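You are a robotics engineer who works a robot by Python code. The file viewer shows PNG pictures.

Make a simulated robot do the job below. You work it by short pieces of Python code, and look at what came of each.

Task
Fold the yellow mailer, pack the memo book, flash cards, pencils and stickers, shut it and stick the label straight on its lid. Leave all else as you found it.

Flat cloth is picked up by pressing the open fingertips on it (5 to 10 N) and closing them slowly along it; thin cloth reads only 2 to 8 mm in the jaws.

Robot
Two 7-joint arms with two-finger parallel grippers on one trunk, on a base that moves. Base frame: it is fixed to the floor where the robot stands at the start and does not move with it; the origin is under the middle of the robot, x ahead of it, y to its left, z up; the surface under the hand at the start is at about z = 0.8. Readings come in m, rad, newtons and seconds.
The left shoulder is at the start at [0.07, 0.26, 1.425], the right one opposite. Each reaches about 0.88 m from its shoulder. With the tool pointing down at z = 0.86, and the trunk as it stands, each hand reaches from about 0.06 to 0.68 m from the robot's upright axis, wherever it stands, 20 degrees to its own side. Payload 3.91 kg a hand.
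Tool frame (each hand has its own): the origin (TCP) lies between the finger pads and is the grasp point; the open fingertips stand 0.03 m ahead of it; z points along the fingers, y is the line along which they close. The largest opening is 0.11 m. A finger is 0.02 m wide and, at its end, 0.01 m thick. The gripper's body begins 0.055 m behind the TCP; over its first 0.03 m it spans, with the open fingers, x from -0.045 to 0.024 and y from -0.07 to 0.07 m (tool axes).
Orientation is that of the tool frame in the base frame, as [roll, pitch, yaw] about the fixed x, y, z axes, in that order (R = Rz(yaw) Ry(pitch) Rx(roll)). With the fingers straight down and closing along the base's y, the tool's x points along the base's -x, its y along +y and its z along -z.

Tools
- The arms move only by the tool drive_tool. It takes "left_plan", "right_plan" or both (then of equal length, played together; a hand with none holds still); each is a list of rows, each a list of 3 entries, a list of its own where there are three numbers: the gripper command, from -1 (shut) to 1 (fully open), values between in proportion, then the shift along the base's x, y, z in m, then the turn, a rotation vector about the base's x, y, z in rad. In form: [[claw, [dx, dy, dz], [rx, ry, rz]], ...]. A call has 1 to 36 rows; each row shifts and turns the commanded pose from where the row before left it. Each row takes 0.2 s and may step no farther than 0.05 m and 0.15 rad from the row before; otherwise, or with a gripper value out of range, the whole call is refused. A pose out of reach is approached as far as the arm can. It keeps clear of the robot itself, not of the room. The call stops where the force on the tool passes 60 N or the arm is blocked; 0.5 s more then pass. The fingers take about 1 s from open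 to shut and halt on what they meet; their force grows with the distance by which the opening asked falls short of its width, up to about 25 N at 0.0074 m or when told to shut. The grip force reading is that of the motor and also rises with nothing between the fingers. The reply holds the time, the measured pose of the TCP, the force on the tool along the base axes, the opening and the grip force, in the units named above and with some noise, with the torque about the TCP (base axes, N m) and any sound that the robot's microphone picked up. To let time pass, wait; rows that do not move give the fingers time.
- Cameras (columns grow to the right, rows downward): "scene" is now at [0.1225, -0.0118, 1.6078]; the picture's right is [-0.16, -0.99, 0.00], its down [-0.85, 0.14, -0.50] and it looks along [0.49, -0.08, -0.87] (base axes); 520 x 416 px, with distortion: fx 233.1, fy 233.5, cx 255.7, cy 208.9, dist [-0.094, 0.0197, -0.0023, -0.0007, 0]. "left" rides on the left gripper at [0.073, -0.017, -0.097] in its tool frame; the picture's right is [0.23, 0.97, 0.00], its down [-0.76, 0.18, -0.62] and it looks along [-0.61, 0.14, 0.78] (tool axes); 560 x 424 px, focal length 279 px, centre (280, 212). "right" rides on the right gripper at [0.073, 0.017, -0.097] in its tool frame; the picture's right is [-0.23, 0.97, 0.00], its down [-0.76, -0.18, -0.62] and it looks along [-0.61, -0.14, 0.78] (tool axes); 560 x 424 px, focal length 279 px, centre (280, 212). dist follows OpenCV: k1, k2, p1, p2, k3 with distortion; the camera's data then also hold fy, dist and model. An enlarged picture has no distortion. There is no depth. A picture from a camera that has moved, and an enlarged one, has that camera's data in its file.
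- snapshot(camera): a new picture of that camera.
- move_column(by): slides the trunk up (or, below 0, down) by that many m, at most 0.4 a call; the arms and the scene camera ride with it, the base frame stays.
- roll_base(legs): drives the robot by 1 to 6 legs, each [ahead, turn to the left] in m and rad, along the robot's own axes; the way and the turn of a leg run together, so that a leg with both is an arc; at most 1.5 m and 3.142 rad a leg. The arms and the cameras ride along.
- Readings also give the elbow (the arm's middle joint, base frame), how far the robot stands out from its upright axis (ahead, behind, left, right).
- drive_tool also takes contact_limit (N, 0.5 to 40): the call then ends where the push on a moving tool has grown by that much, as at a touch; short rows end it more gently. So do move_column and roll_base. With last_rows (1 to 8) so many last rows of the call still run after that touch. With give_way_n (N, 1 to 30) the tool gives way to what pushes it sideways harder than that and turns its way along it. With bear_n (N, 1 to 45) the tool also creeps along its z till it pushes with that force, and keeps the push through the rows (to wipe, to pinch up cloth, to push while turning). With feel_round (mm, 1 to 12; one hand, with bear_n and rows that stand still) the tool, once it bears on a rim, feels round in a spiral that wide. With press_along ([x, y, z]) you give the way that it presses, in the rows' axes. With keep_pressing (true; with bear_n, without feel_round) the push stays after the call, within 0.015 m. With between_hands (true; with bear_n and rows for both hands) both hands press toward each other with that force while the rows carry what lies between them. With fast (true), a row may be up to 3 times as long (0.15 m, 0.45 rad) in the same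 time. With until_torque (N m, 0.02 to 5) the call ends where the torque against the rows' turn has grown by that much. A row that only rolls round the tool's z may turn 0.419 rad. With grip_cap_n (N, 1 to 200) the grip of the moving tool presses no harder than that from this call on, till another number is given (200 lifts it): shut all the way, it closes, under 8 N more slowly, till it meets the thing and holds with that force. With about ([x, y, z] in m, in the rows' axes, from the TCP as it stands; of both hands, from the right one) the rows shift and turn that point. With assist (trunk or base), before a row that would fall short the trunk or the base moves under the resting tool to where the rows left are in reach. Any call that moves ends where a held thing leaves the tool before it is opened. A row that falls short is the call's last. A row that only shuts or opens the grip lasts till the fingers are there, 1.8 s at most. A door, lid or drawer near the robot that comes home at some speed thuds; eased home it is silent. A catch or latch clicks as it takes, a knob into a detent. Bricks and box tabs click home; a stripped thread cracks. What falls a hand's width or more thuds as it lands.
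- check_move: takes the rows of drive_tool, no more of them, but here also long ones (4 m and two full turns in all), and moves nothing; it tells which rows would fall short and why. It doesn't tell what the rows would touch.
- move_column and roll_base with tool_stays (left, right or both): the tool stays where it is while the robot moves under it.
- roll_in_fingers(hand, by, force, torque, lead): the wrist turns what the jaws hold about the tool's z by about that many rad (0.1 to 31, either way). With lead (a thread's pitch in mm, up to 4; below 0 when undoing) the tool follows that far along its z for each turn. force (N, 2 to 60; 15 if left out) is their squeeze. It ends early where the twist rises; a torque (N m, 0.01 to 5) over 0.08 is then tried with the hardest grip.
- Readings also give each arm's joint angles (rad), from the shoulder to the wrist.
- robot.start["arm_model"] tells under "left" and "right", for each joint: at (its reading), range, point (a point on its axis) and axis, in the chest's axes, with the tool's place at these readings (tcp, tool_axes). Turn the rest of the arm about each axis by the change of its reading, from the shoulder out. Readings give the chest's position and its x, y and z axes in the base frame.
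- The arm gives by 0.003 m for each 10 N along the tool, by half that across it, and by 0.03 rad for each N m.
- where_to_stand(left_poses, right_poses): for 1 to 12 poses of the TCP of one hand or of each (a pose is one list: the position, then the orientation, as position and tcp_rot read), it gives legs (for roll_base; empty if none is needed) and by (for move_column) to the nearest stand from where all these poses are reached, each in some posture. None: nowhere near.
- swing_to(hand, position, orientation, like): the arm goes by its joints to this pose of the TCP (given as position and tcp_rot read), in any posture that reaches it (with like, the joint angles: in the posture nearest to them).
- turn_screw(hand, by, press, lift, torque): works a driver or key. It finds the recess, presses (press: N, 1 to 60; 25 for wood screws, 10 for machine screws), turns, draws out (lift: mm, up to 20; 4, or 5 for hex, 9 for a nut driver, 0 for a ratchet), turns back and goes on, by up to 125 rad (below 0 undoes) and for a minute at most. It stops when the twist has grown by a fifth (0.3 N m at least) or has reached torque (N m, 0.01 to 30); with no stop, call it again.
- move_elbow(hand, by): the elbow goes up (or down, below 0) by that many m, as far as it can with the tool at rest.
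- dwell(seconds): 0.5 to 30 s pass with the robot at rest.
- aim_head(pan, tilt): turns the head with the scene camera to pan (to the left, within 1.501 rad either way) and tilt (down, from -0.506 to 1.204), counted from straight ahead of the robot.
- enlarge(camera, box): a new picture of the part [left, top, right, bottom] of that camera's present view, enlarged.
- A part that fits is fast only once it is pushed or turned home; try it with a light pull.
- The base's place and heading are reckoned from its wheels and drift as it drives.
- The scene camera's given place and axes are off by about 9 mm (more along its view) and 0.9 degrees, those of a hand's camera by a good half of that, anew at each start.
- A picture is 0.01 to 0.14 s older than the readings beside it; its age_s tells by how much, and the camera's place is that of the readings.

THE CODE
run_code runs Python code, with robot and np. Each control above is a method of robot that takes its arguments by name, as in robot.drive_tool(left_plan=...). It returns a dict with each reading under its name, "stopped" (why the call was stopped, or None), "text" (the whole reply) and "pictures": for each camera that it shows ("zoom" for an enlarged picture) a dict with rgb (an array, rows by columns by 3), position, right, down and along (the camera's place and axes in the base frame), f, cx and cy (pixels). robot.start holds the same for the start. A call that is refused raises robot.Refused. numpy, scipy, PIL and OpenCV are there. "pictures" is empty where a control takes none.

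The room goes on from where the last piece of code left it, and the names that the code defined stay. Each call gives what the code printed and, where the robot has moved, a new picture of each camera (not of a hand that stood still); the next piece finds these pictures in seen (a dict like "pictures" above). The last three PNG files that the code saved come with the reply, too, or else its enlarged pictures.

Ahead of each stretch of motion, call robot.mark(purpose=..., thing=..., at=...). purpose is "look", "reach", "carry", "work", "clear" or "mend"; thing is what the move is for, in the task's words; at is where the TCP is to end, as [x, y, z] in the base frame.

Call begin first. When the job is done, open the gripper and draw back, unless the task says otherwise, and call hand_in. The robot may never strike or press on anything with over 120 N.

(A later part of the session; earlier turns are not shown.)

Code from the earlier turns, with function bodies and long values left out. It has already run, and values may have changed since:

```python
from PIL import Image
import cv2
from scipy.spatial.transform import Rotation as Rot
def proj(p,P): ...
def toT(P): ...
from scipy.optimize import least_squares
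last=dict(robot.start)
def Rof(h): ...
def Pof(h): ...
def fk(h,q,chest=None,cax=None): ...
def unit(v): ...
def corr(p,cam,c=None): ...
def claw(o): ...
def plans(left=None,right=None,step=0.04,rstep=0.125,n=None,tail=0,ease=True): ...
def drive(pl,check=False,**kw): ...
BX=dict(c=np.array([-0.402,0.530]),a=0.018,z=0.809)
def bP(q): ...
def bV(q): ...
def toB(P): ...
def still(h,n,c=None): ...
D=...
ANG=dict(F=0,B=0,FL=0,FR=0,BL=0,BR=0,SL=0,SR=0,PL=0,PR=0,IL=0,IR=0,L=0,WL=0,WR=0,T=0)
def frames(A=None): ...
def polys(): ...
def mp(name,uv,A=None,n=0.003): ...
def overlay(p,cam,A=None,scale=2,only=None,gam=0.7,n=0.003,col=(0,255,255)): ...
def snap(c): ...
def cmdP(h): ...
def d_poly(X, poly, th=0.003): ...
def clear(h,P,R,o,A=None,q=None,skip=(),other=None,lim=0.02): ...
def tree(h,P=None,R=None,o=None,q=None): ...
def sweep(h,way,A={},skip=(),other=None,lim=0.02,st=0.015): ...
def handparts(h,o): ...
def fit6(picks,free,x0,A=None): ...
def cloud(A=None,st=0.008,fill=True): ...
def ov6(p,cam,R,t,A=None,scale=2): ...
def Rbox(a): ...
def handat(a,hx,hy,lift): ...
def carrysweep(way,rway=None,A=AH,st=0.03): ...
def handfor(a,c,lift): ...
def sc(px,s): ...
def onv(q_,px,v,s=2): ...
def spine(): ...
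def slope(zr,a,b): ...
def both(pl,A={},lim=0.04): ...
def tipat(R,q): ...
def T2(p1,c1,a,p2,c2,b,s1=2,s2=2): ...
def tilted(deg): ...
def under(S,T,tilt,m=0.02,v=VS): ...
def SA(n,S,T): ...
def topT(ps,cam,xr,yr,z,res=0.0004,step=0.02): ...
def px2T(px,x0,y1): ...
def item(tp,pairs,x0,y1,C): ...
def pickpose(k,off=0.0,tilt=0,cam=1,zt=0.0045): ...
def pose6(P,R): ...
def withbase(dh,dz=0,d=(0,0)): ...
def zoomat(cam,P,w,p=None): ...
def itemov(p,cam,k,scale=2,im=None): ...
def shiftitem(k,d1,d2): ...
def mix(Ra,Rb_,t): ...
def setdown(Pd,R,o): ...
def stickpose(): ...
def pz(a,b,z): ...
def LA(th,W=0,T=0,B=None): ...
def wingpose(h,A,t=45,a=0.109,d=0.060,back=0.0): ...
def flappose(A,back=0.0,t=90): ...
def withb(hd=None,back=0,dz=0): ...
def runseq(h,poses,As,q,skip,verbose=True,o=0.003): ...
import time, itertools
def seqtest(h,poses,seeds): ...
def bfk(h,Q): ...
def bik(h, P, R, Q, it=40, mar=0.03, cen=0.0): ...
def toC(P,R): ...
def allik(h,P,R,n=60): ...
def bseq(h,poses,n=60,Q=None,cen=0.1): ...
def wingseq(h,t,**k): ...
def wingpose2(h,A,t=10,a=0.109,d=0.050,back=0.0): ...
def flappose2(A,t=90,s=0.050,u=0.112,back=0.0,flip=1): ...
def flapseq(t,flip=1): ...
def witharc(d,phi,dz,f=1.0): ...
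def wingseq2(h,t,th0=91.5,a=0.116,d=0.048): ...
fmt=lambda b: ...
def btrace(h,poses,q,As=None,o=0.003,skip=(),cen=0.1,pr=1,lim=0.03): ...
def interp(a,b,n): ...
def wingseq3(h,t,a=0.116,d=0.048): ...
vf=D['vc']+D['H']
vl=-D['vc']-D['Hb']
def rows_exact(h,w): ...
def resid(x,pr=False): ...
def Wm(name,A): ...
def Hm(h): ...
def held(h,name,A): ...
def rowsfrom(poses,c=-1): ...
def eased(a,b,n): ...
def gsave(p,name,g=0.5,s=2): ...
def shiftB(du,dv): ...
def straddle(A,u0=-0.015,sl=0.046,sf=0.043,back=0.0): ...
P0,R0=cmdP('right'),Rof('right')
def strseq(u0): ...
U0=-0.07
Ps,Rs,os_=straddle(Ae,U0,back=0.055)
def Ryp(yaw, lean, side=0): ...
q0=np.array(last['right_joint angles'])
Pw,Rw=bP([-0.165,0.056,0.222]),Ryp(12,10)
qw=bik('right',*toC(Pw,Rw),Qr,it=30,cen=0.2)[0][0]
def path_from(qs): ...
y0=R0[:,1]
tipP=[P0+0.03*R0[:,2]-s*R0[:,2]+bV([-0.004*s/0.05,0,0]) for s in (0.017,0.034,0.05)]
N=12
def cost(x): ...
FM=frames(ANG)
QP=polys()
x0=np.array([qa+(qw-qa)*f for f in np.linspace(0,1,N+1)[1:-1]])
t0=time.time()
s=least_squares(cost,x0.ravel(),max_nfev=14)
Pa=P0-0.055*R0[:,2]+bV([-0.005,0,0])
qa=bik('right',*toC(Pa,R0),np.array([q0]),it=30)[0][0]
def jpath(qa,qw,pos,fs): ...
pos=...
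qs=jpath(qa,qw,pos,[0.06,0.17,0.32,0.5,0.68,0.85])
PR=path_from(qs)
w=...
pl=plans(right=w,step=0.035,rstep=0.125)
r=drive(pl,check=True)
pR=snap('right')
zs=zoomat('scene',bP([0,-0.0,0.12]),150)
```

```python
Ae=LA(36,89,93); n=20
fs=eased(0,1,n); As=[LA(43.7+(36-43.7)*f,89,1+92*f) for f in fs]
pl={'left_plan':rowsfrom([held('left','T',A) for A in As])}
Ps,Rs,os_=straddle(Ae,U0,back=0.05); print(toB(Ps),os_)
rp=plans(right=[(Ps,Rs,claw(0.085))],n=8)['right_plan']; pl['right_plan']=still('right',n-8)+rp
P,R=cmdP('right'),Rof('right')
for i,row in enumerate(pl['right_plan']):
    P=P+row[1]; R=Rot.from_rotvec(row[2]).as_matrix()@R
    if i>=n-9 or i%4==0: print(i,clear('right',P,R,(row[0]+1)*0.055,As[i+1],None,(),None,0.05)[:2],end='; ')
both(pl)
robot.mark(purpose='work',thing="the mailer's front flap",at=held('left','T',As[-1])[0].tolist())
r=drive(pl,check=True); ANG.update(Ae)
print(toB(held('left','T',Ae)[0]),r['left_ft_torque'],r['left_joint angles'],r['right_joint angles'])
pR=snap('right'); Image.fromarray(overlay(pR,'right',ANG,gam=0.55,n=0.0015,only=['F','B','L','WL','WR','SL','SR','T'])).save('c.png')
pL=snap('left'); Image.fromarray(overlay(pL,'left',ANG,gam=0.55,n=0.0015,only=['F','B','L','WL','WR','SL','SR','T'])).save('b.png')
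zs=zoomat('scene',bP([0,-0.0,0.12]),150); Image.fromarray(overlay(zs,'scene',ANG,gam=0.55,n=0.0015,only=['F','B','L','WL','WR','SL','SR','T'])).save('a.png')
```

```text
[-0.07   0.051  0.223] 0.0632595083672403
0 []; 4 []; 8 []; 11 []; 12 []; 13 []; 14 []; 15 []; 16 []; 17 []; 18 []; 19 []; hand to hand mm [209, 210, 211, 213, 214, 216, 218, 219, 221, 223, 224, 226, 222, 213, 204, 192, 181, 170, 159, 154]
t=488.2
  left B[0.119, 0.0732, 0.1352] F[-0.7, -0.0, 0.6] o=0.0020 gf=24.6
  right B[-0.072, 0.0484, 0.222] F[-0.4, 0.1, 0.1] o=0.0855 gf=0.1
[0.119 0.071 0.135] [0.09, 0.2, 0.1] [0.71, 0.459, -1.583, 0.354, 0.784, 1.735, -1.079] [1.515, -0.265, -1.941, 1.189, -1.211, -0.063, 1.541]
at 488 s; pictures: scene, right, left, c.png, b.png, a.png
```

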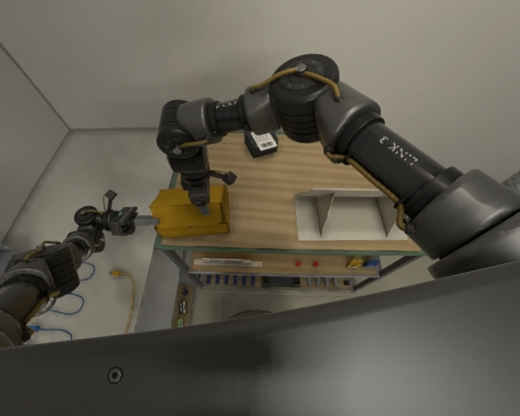

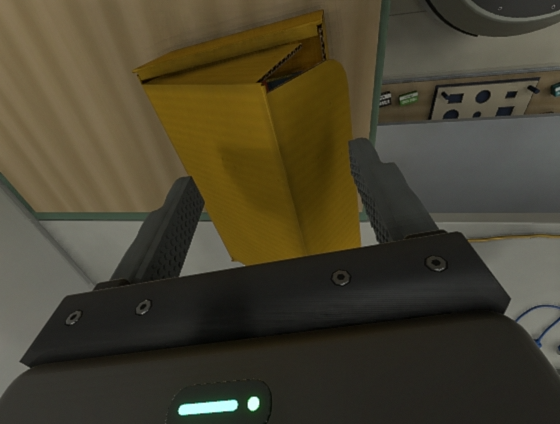

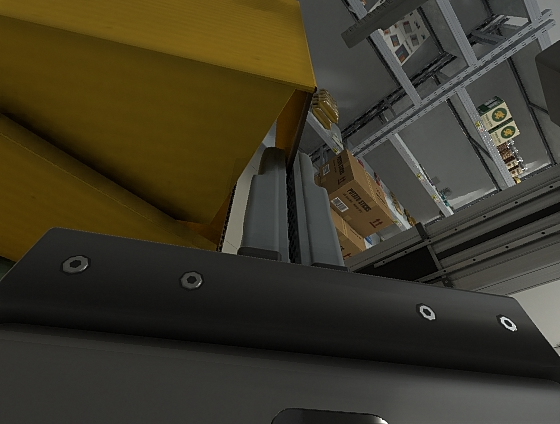

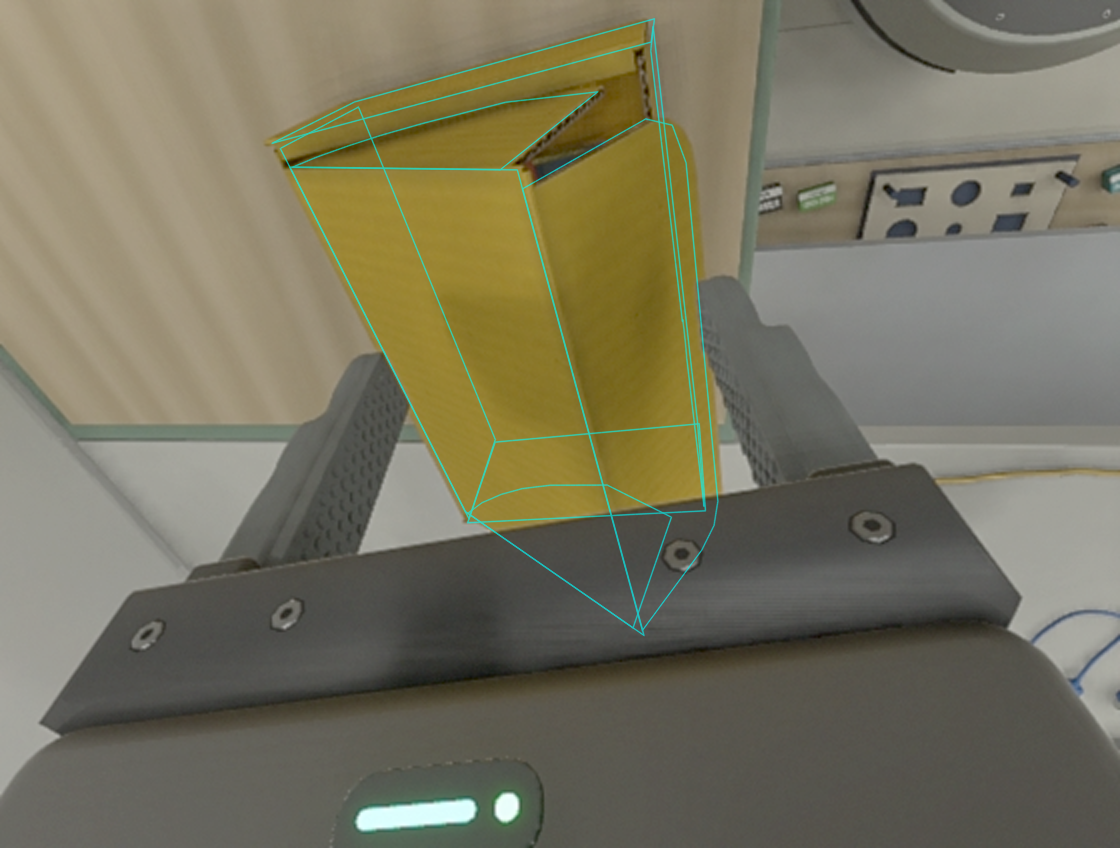

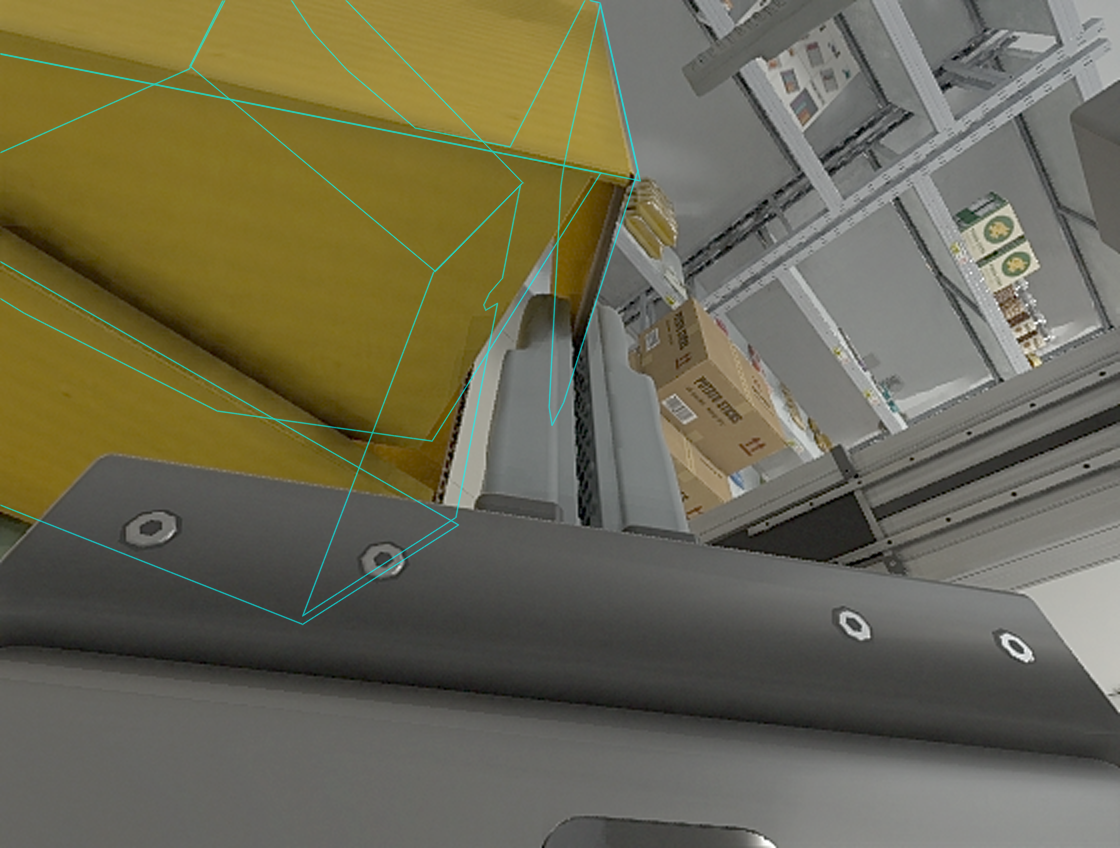

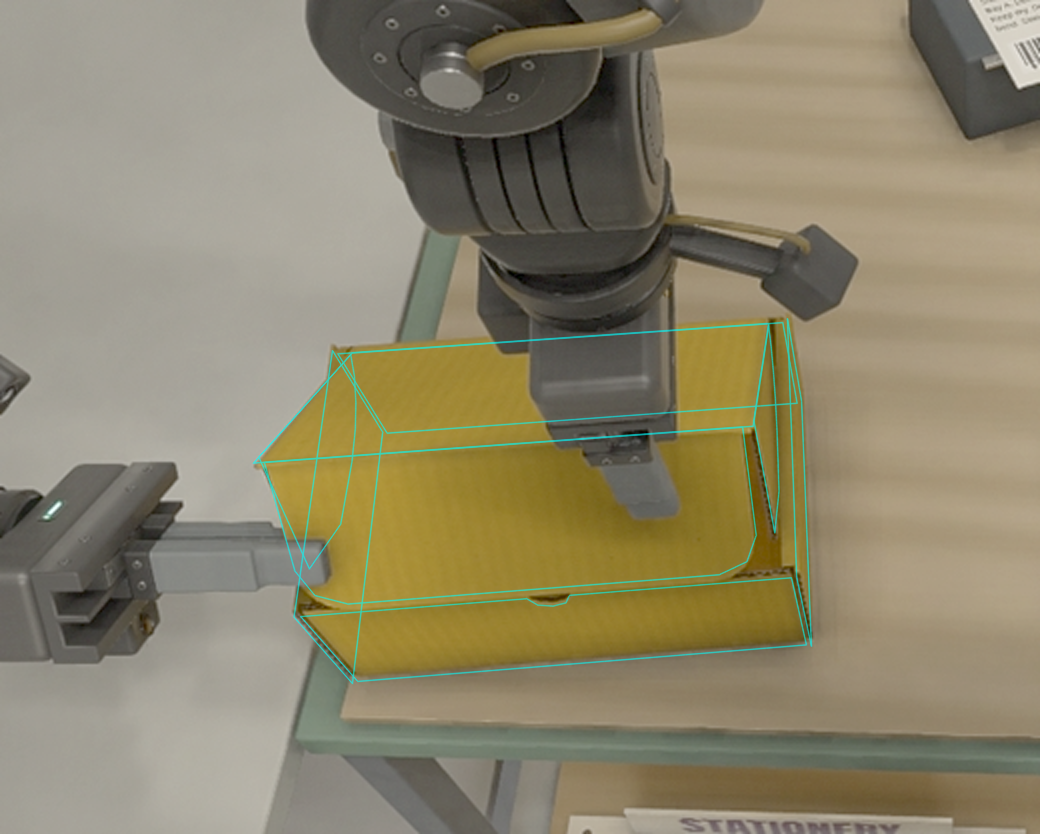

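```python
zr=zoomat('right',bP([-0.11,0.01,0.125]),260); Image.fromarray(overlay(zr,'right',ANG,gam=0.55,n=0.0015,only=['F','B','L','WL','SL','T'])).save('c.png')
zl=zoomat('left',bP([0.11,0.045,0.135]),300); Image.fromarray(overlay(zl,'left',ANG,gam=0.5,n=0.0015,only=['F','L','WR','SR','T'])).save('b.png')
```

```text
at 488 s; pictures: c.png, b.png
```

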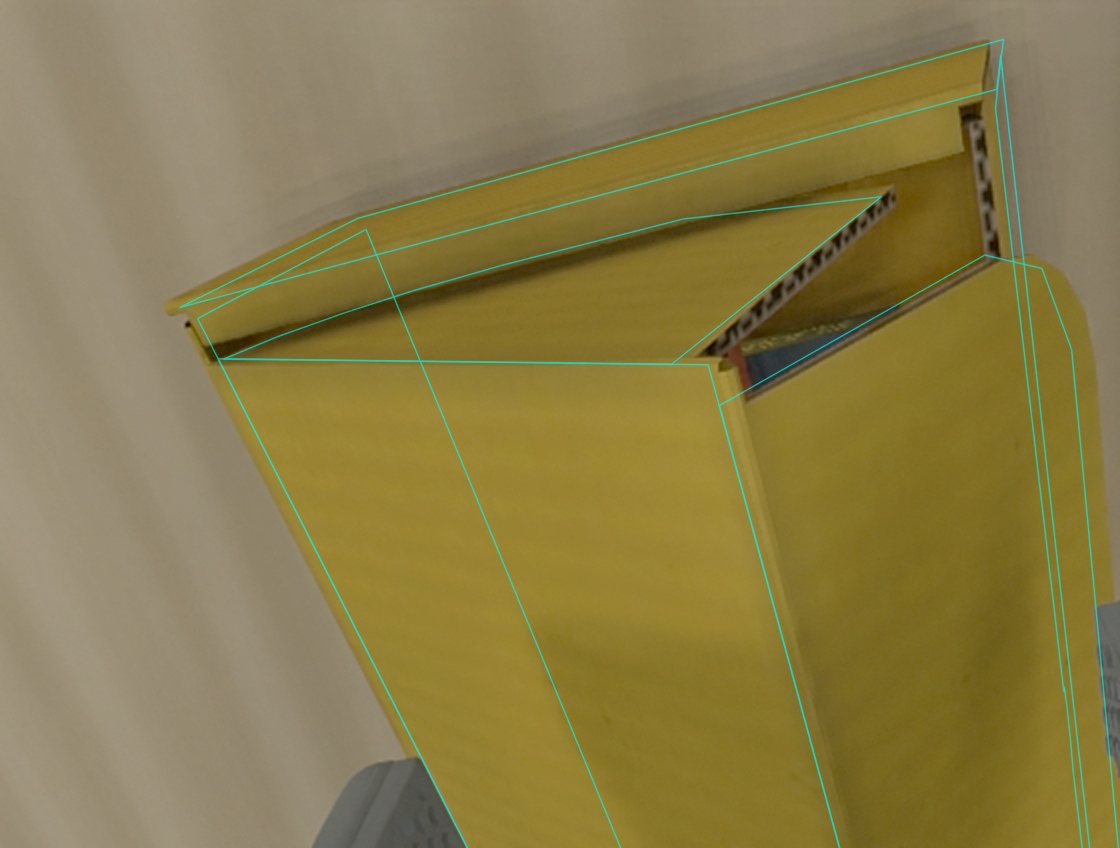

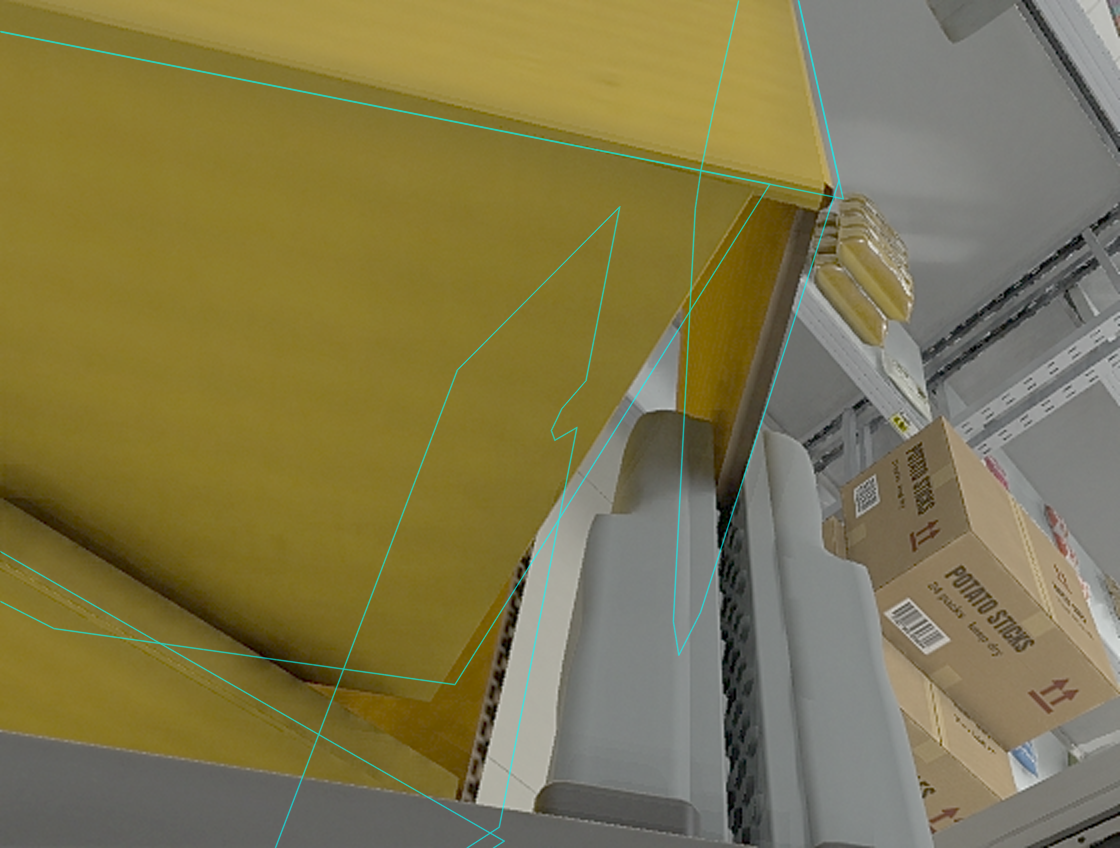

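```python
c0,a0=BX['c'].copy(),BX['a']
def resid(x,pr=False):
    BX['c']=c0+x[:2]*0.001; BX['a']=a0+x[2]*0.01; D['L']=x[6]*0.001; vt=vl-D['L']
    A={**ANG,'B':x[3],'L':180-x[3]-x[4],'T':x[5],'F':x[7]}
    pk=[(zr,'right','F',(-0.1205,vf),(976,119)),(zr,'right','L',(-0.1135,vt),(727,366)),(zr,'right','T',(-0.108,vt-0.002),(746,398)),(zr,'right','B',(-0.1205,vl),(189,326)),(zr,'right','SL',(-0.1232,0.080),(986,44)),
        (zl,'left','L',(0.1135,vt),(826,196)),(zl,'left','T',(0.108,vt-0.002),(806,209)),(zs,'scene','F',(0,vf-0.0105),(549,602)),(zs,'scene','L',(0.1135,vt),(258,465))]
    r=[]
    for p,cam,nm,uv,px in pk:
        u,z=proj(corr(p,cam),bP(mp(nm,uv,A,0.0015))[0]); r+=list((u-((np.array(px)+0.5)/2-0.5))*z/p['f']*1000*(0.5 if cam=='scene' else 1))
    for p,cam,nm,seg,px in ((zl,'left','F',[(0.11,vf),(0.03,vf)],(524,552)),(zl,'left','F',[(0.11,vf),(0.03,vf)],(470,798)),(zr,'right','F',[(-0.11,vf),(-0.08,vf)],(991,250)),(zr,'right','T',[(-0.108,vt-0.04),(-0.108,vt-0.06)],(995,259)),(zl,'left','T',[(0.108,vt-0.03),(0.108,vt-0.04)],(735,470))):
        uv,z=proj(corr(p,cam),bP(mp(nm,seg,A,0.0015))); d=unit(np.r_[uv[1]-uv[0],0]); e=(np.array(px)+0.5)/2-0.5-uv[0]; r.append((d[0]*e[1]-d[1]*e[0])*z.mean()/p['f']*1000)
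    r+=[(x[3]-90)*0.3,(x[7]-90)*0.3]
    if pr: print(np.round(r,1)); return A
    return np.array(r)
s=least_squares(resid,[0,0,0,90,36,93,155,90.]); print(s.x.round(2)); A=resid(s.x,True)
ANG.update({k:float(v) for k,v in A.items()}); vt=vl-D['L']
Image.fromarray(overlay(zr,'right',ANG,gam=0.55,n=0.0015,only=['F','B','L','WL','SL','T'])).save('c.png')
Image.fromarray(overlay(zl,'left',ANG,gam=0.5,n=0.0015,only=['F','L','WR','SR','T'])).save('b.png')
print('left TCP in flap frame',(np.linalg.inv(Wm('T',ANG))@Hm('left'))[:3,3]-[0,vt,0])
```

```text
[ -0.69   4.5   -0.96  91.27  34.75  91.26 155.43  89.69]
[-0.1  0.4 -0.8 -0.8 -0.4  0.2 -0.5 -1.5  0.5  1.2 -0.3  1.2  0.7 -0.1  0.4 -1.1 -1.5 -0.5 -0.7 -0.  -0.  -0.  -0.   0.4 -0.1]
left TCP in flap frame [ 0.118 -0.047 -0.002]
at 488 s; pictures: c.png, b.png
```

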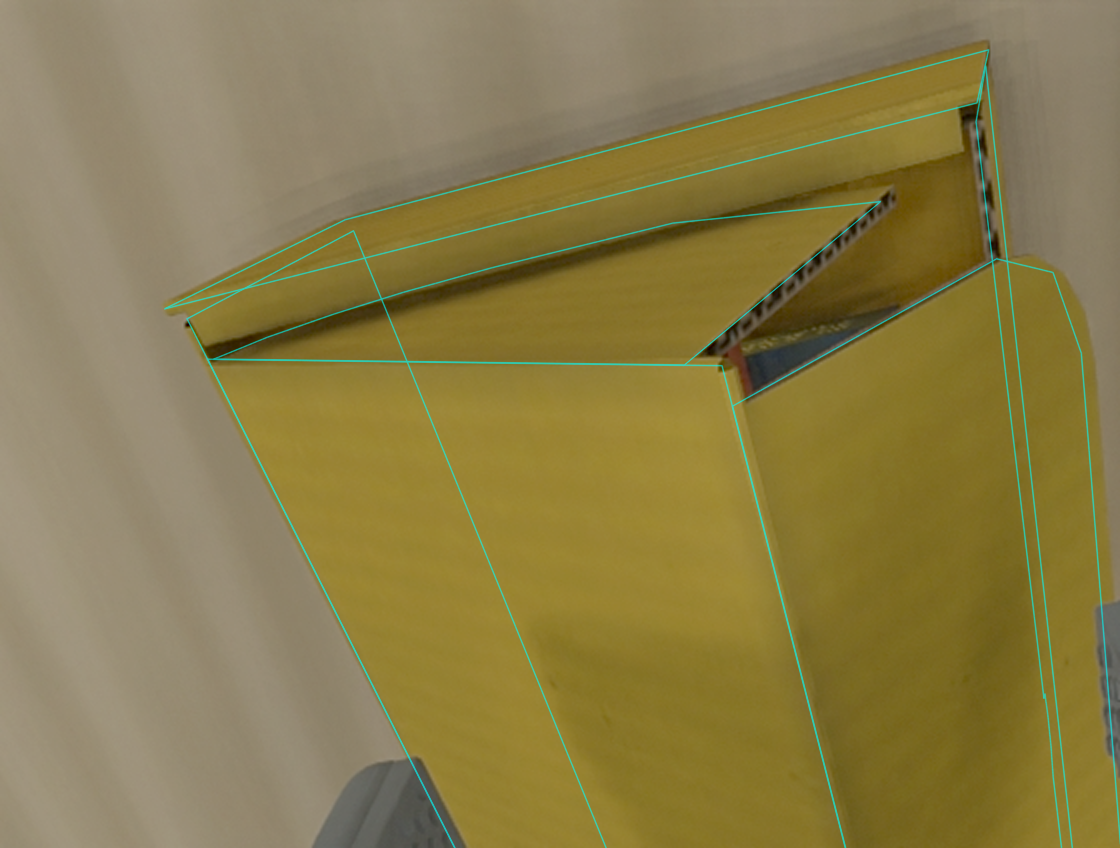

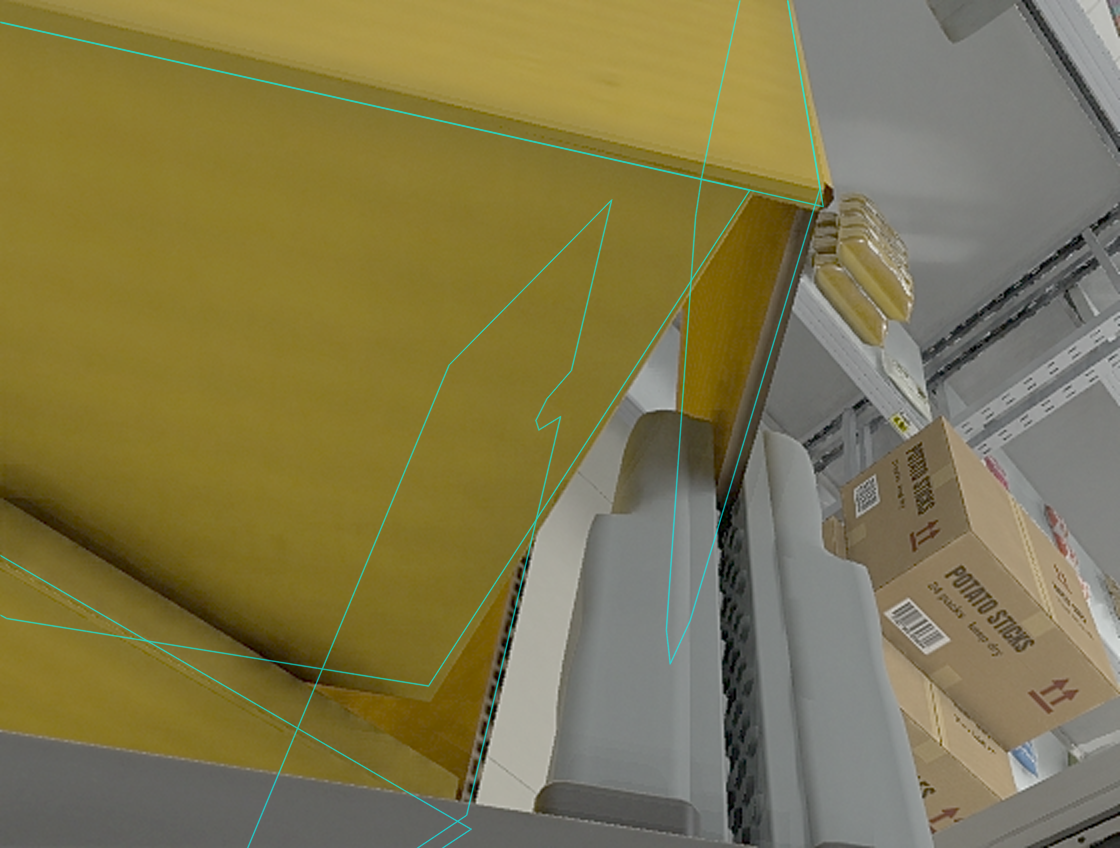

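```python
def dots(p,cam,pts,name,g=0.55):
    im=cv2.resize((255*(p['rgb']/255.)**g).astype('u1'),None,fx=2,fy=2,interpolation=cv2.INTER_CUBIC)
    uv,_=proj(corr(p,cam),np.array(pts))
    for u in (uv+0.5)*2-0.5: cv2.circle(im,(int(round(u[0])),int(round(u[1]))),3,(255,0,0),-1)
    Image.fromarray(im).save(name); return ((uv+0.5)*2-0.5).round(0)
for h,p,nm in (('left',zl,'b.png'),('right',snap('right'),'c.png')):
    o=last[h+'_opening']; pts=[Pof(h)+Rof(h)@[x,s*o/2,z] for s in (-1,1) for x,z in ((0.01,0.03),(0.01,0.0),(0.01,-0.03))]
    print(dots(p,h,pts,nm))
print(toB(zl['position']),toB(Pof('left')+Rof('left')@[0.073,-0.017,-0.097]))
```

```text
[[735. 427.]
 [743. 547.]
 [756. 726.]
 [749. 430.]
 [760. 550.]
 [777. 730.]]
[[382. 344.]
 [349. 408.]
 [303. 501.]
 [691. 276.]
 [717. 334.]
 [755. 421.]]
[0.21  0.018 0.193] [0.209 0.021 0.194]
at 488 s; pictures: b.png, c.png
```

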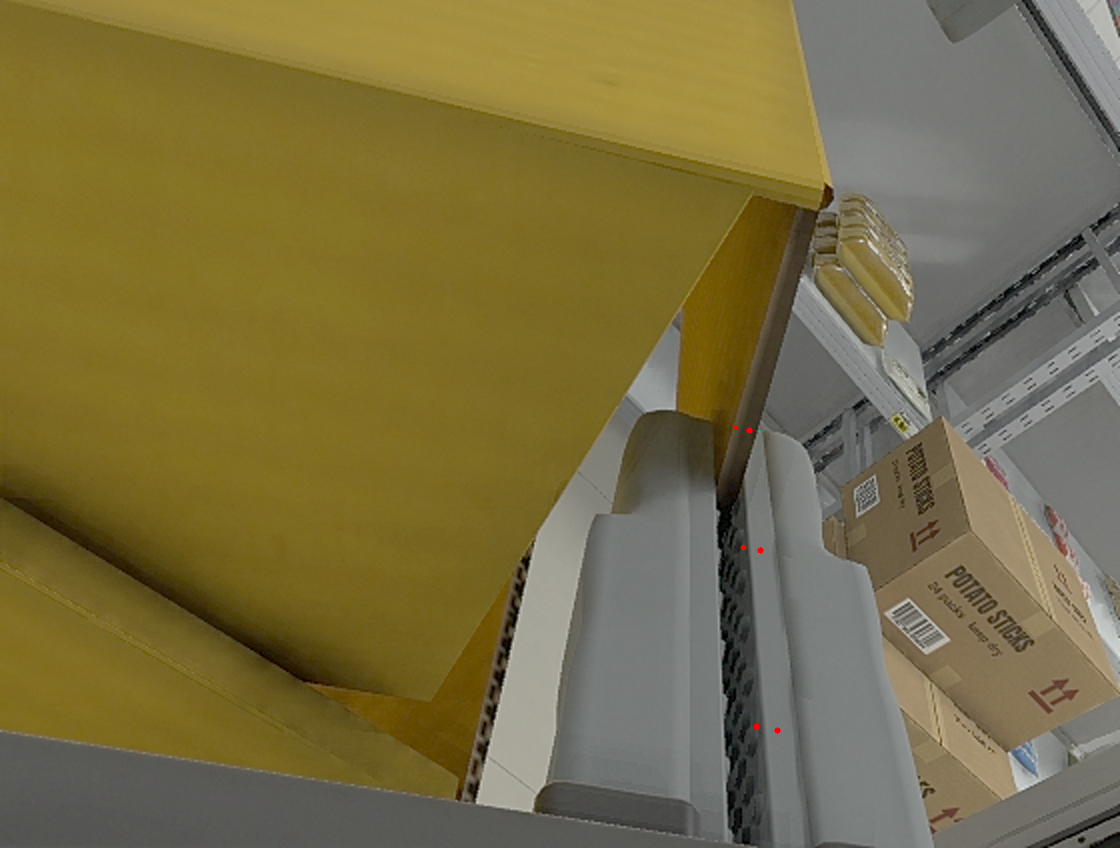

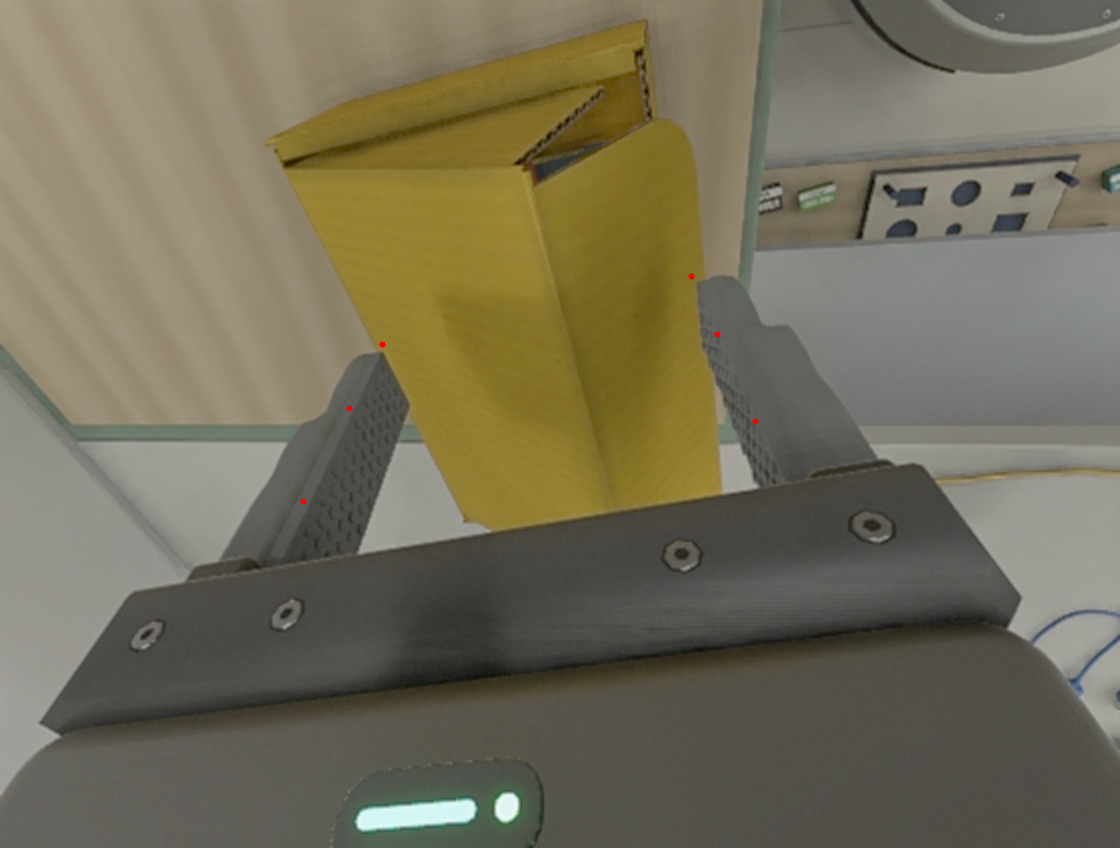

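```python
BX['a']+=0.012; shiftB(0,0.0005)
P,R,o=straddle(ANG,U0,sl=0.046,sf=0.044); print(toB(P),o)
P1=straddle(ANG,U0,sl=0.046,sf=0.044,back=0.012)[0]
pl=plans(right=[(P1,R,claw(0.080)),(P,R,claw(0.074),2)],step=0.02)
pl['right_plan']+=still('right',1,claw(o+0.004))+still('right',3,claw(o-0.0015))
robot.mark(purpose='reach',thing="the mailer's lid and front flap",at=P.tolist())
r=drive(pl,check=True); print(r['left_ft_torque'],r['right_ft_torque'],r['right_mean force'],r['right_joint angles'])
zr=zoomat('right',bP([-0.085,0.035,0.135]),330); gsave(zr,'c.png',0.6)
zs=zoomat('scene',bP([0,0.03,0.12]),130); Image.fromarray(overlay(zs,'scene',ANG,gam=0.55,n=0.0015,only=['F','B','L','WL','WR','SL','SR','T'])).save('a.png')
```

```text
[-0.07   0.049  0.172] 0.06488089294647155
t=490.7
  left B[0.1189, 0.077, 0.1351] F[0.1, -0.2, 0.4] o=0.0020 gf=24.6
  right B[-0.0702, 0.0508, 0.1735] F[-0.3, -0.3, 0.8] o=0.0637 gf=1.0
[0.07, 0.2, 0.09] [0.02, 0.02, -0.05] [0.15, -0.38, 0.77] [1.429, -0.307, -2.035, 1.082, -1.124, -0.094, 1.499]
at 491 s; pictures: scene, right, c.png, a.png
```

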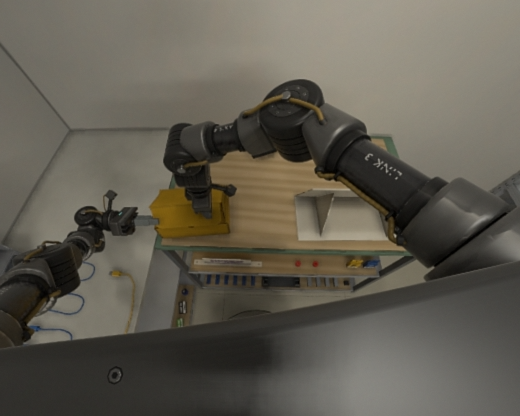

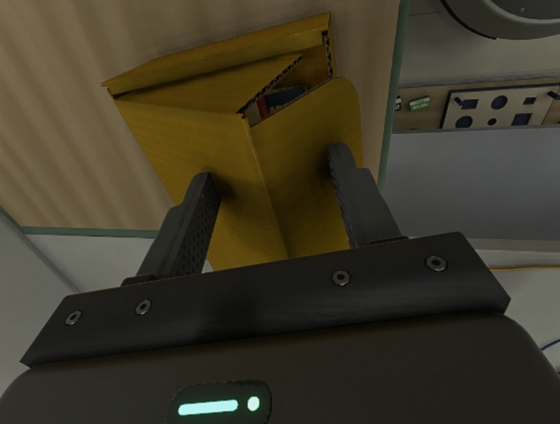

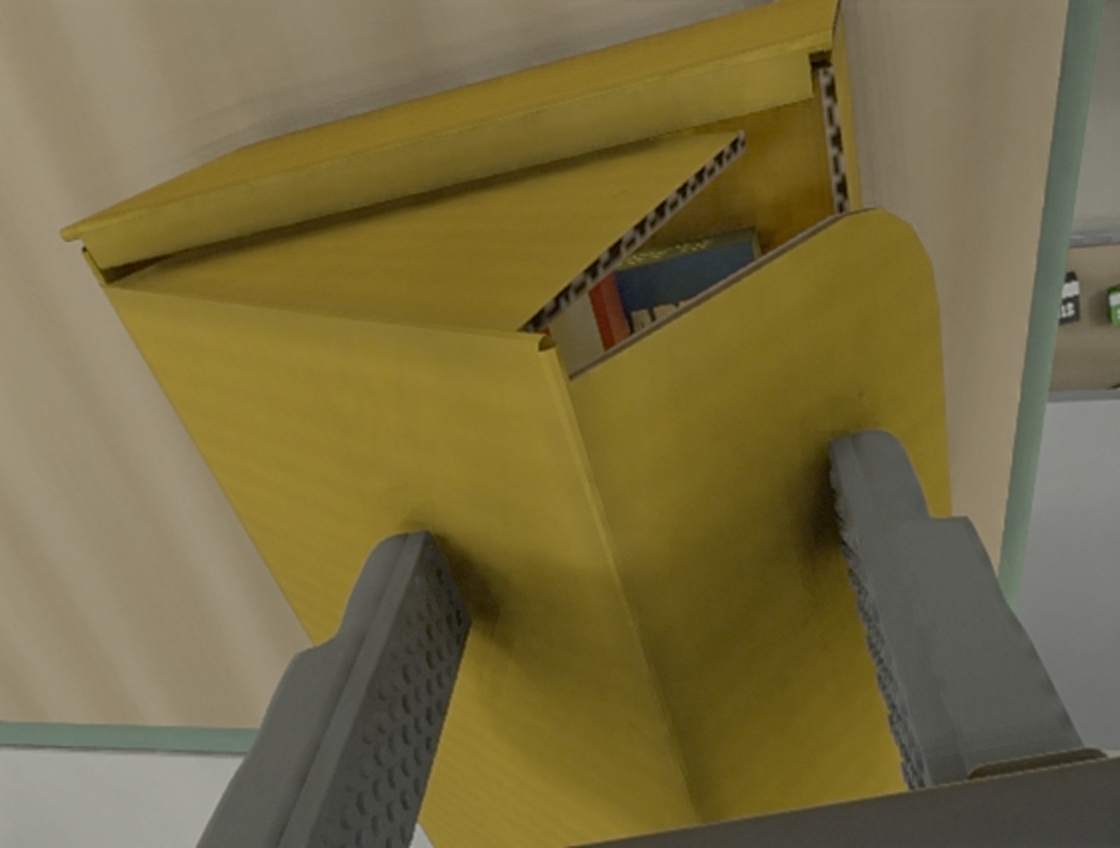

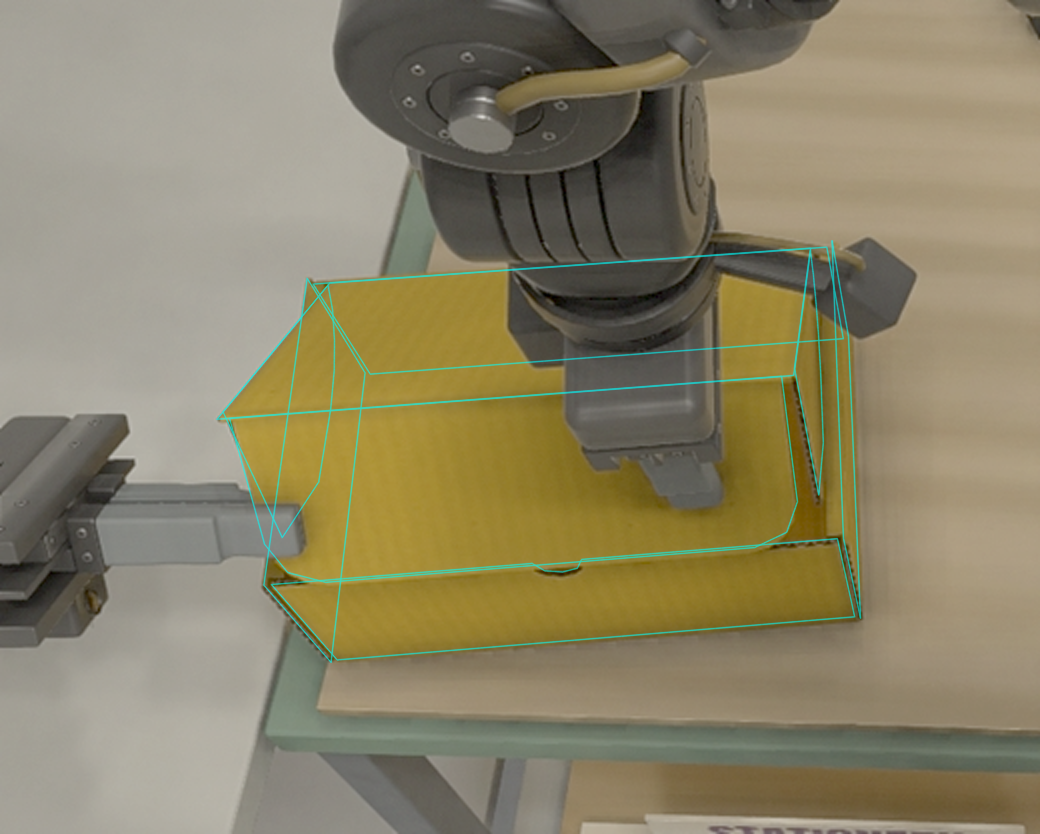

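```python
P0,R0=cmdP('left'),Rof('left'); nout=-Wm('T',ANG)[:3,2]
P1=P0+0.0015*nout
w=[(P1,R0,claw(0.010),1),(P1,R0,claw(0.010),2),(P1+bV([0.032,0,0]),R0,claw(0.010),2),(P1+bV([0.06,0.008,0.004]),R0,claw(0.05),2)]
pl=plans(left=w,ease=False); print([round((x[0]+1)*0.055,3) for x in pl['left_plan']])
robot.mark(purpose='clear',thing="the mailer's front flap",at=w[-1][0].tolist())
r=drive(pl,check=True); print(r['right_ft_torque'],r['left_joint angles'])
zr=zoomat('right',bP([-0.085,0.035,0.135]),330); Image.fromarray(overlay(zr,'right',ANG,gam=0.55,n=0.0015,only=['F','L','WL','SL','T'])).save('c.png')
zs=zoomat('scene',bP([0,0.03,0.12]),130); Image.fromarray(overlay(zs,'scene',ANG,gam=0.55,n=0.0015,only=['F','B','L','WL','WR','SL','SR','T'])).save('a.png')
```

```text
[0.01, 0.01, 0.01, 0.01, 0.01, 0.03, 0.05]
t=492.6
  left B[0.1788, 0.0863, 0.1397] F[-0.7, 0.4, 0.0] o=0.0502 gf=0.0
  right B[-0.0697, 0.0527, 0.1735] F[0.3, 2.4, 2.9] o=0.0640 gf=1.3
[0.06, 0.05, 0.06] [0.752, 0.571, -1.621, 0.398, 0.414, 1.784, -1.435]
at 493 s; pictures: scene, left, c.png, a.png
```

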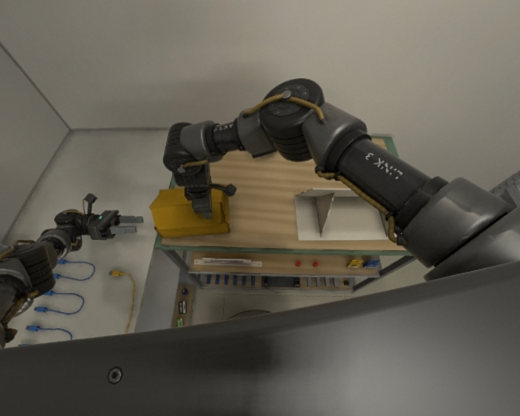

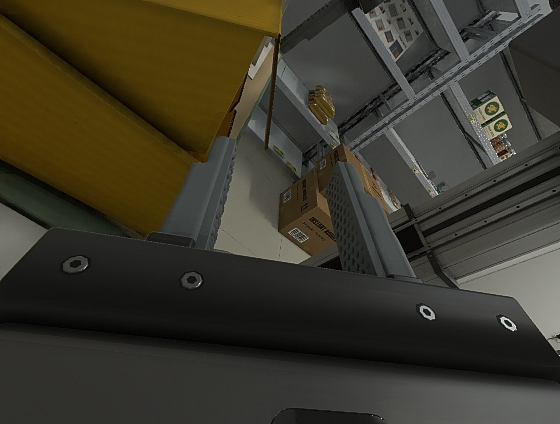

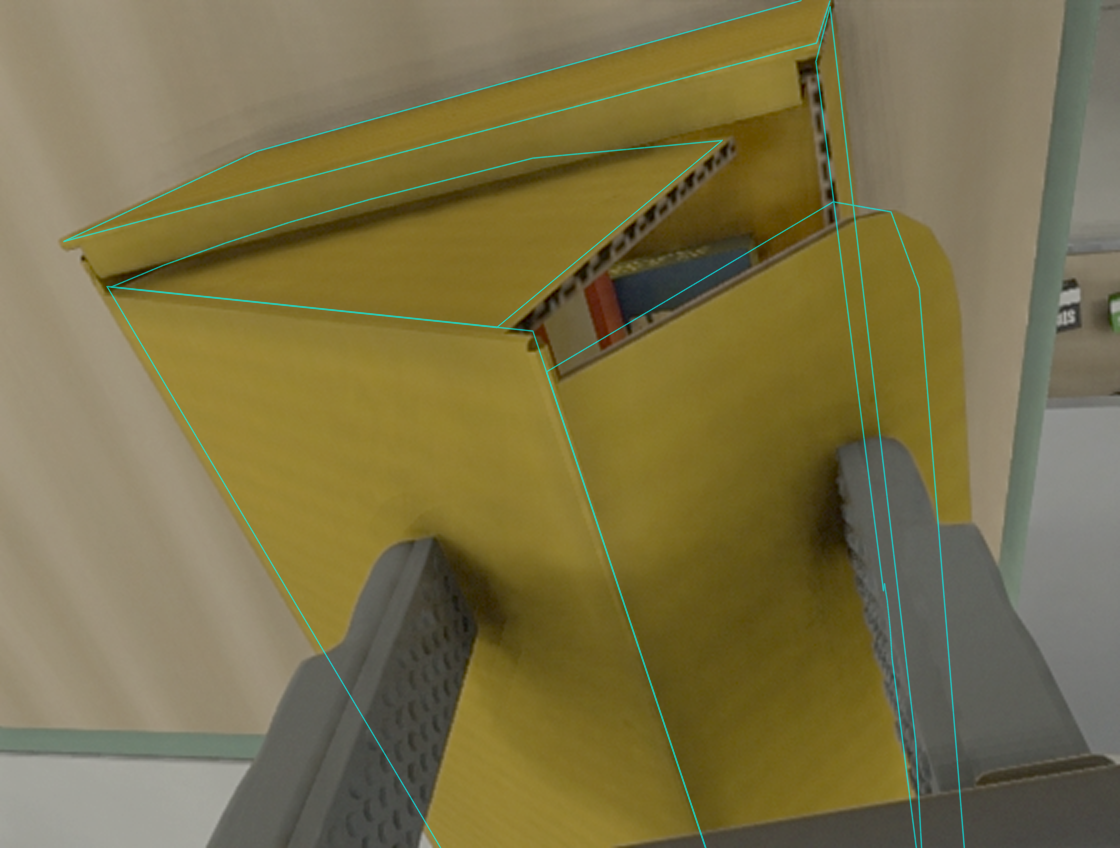

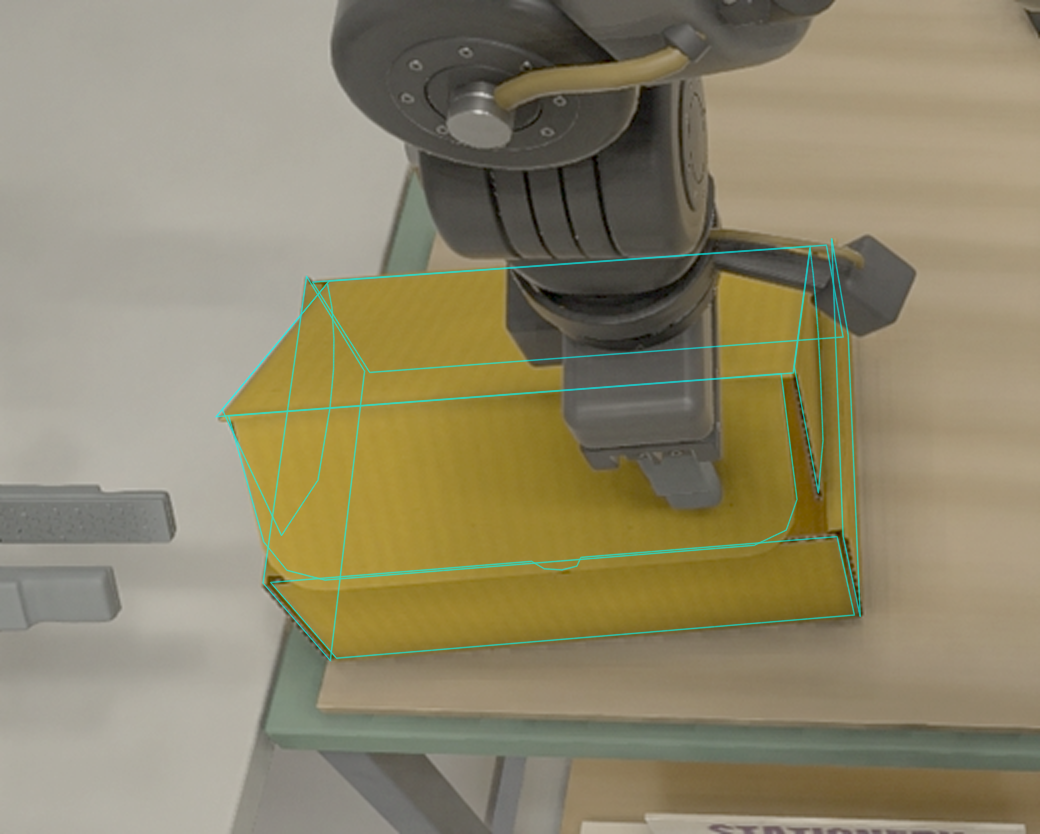

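```python
def strows(As,tail=2):
    S=[straddle(A,U0,sl=0.046,sf=0.044) for A in As]
    rows=[[claw(b[2]-0.001),(b[0]-a[0]).tolist(),Rot.from_matrix(b[1]@a[1].T).as_rotvec().tolist()] for a,b in zip(S[:-1],S[1:])]
    return rows+[[rows[-1][0],[0,0,0],[0,0,0]]]*tail,S
th0=180-ANG['B']-ANG['L']; T0=ANG['T']
As=[LA(th,89,T_) for th,T_ in ((th0,T0),(33.6,97.5),(33.0,104),(32.6,110))]
rows,S=strows(As); print([round((x[0]+1)*0.055,4) for x in rows])
robot.mark(purpose='work',thing="the mailer's front flap",at=S[-1][0].tolist())
r=drive({'right_plan':rows},check=True); ANG.update(As[-1]); print(toB(S[-1][0]),r['right_mean force'])
def looks():
    global zr,zl,zs
    zr=zoomat('right',bP([-0.085,0.045,0.125]),330); Image.fromarray(overlay(zr,'right',ANG,gam=0.55,n=0.0015,only=['F','L','SL','T'])).save('c.png')
    zl=zoomat('left',bP([0.11,0.07,0.11]),260); Image.fromarray(overlay(zl,'left',ANG,gam=0.5,n=0.0015,only=['F','L','SR','T'])).save('b.png')
    zs=zoomat('scene',bP([0,0.03,0.11]),130); Image.fromarray(overlay(zs,'scene',ANG,gam=0.55,n=0.0015,only=['F','L','SL','SR','T'])).save('a.png')
looks()
```

```text
[0.0604, 0.0566, 0.0529, 0.0529, 0.0529]
t=493.8
  left B[0.1785, 0.086, 0.1396] F[0.2, 0.1, -0.0] o=0.0502 gf=0.1
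  right B[-0.0698, 0.054, 0.1659] F[-0.6, 1.1, 1.9] o=0.0528 gf=0.2
[-0.07   0.049  0.163] [-1.28, 0.09, 1.88]
at 494 s; pictures: scene, right, c.png, b.png, a.png
```

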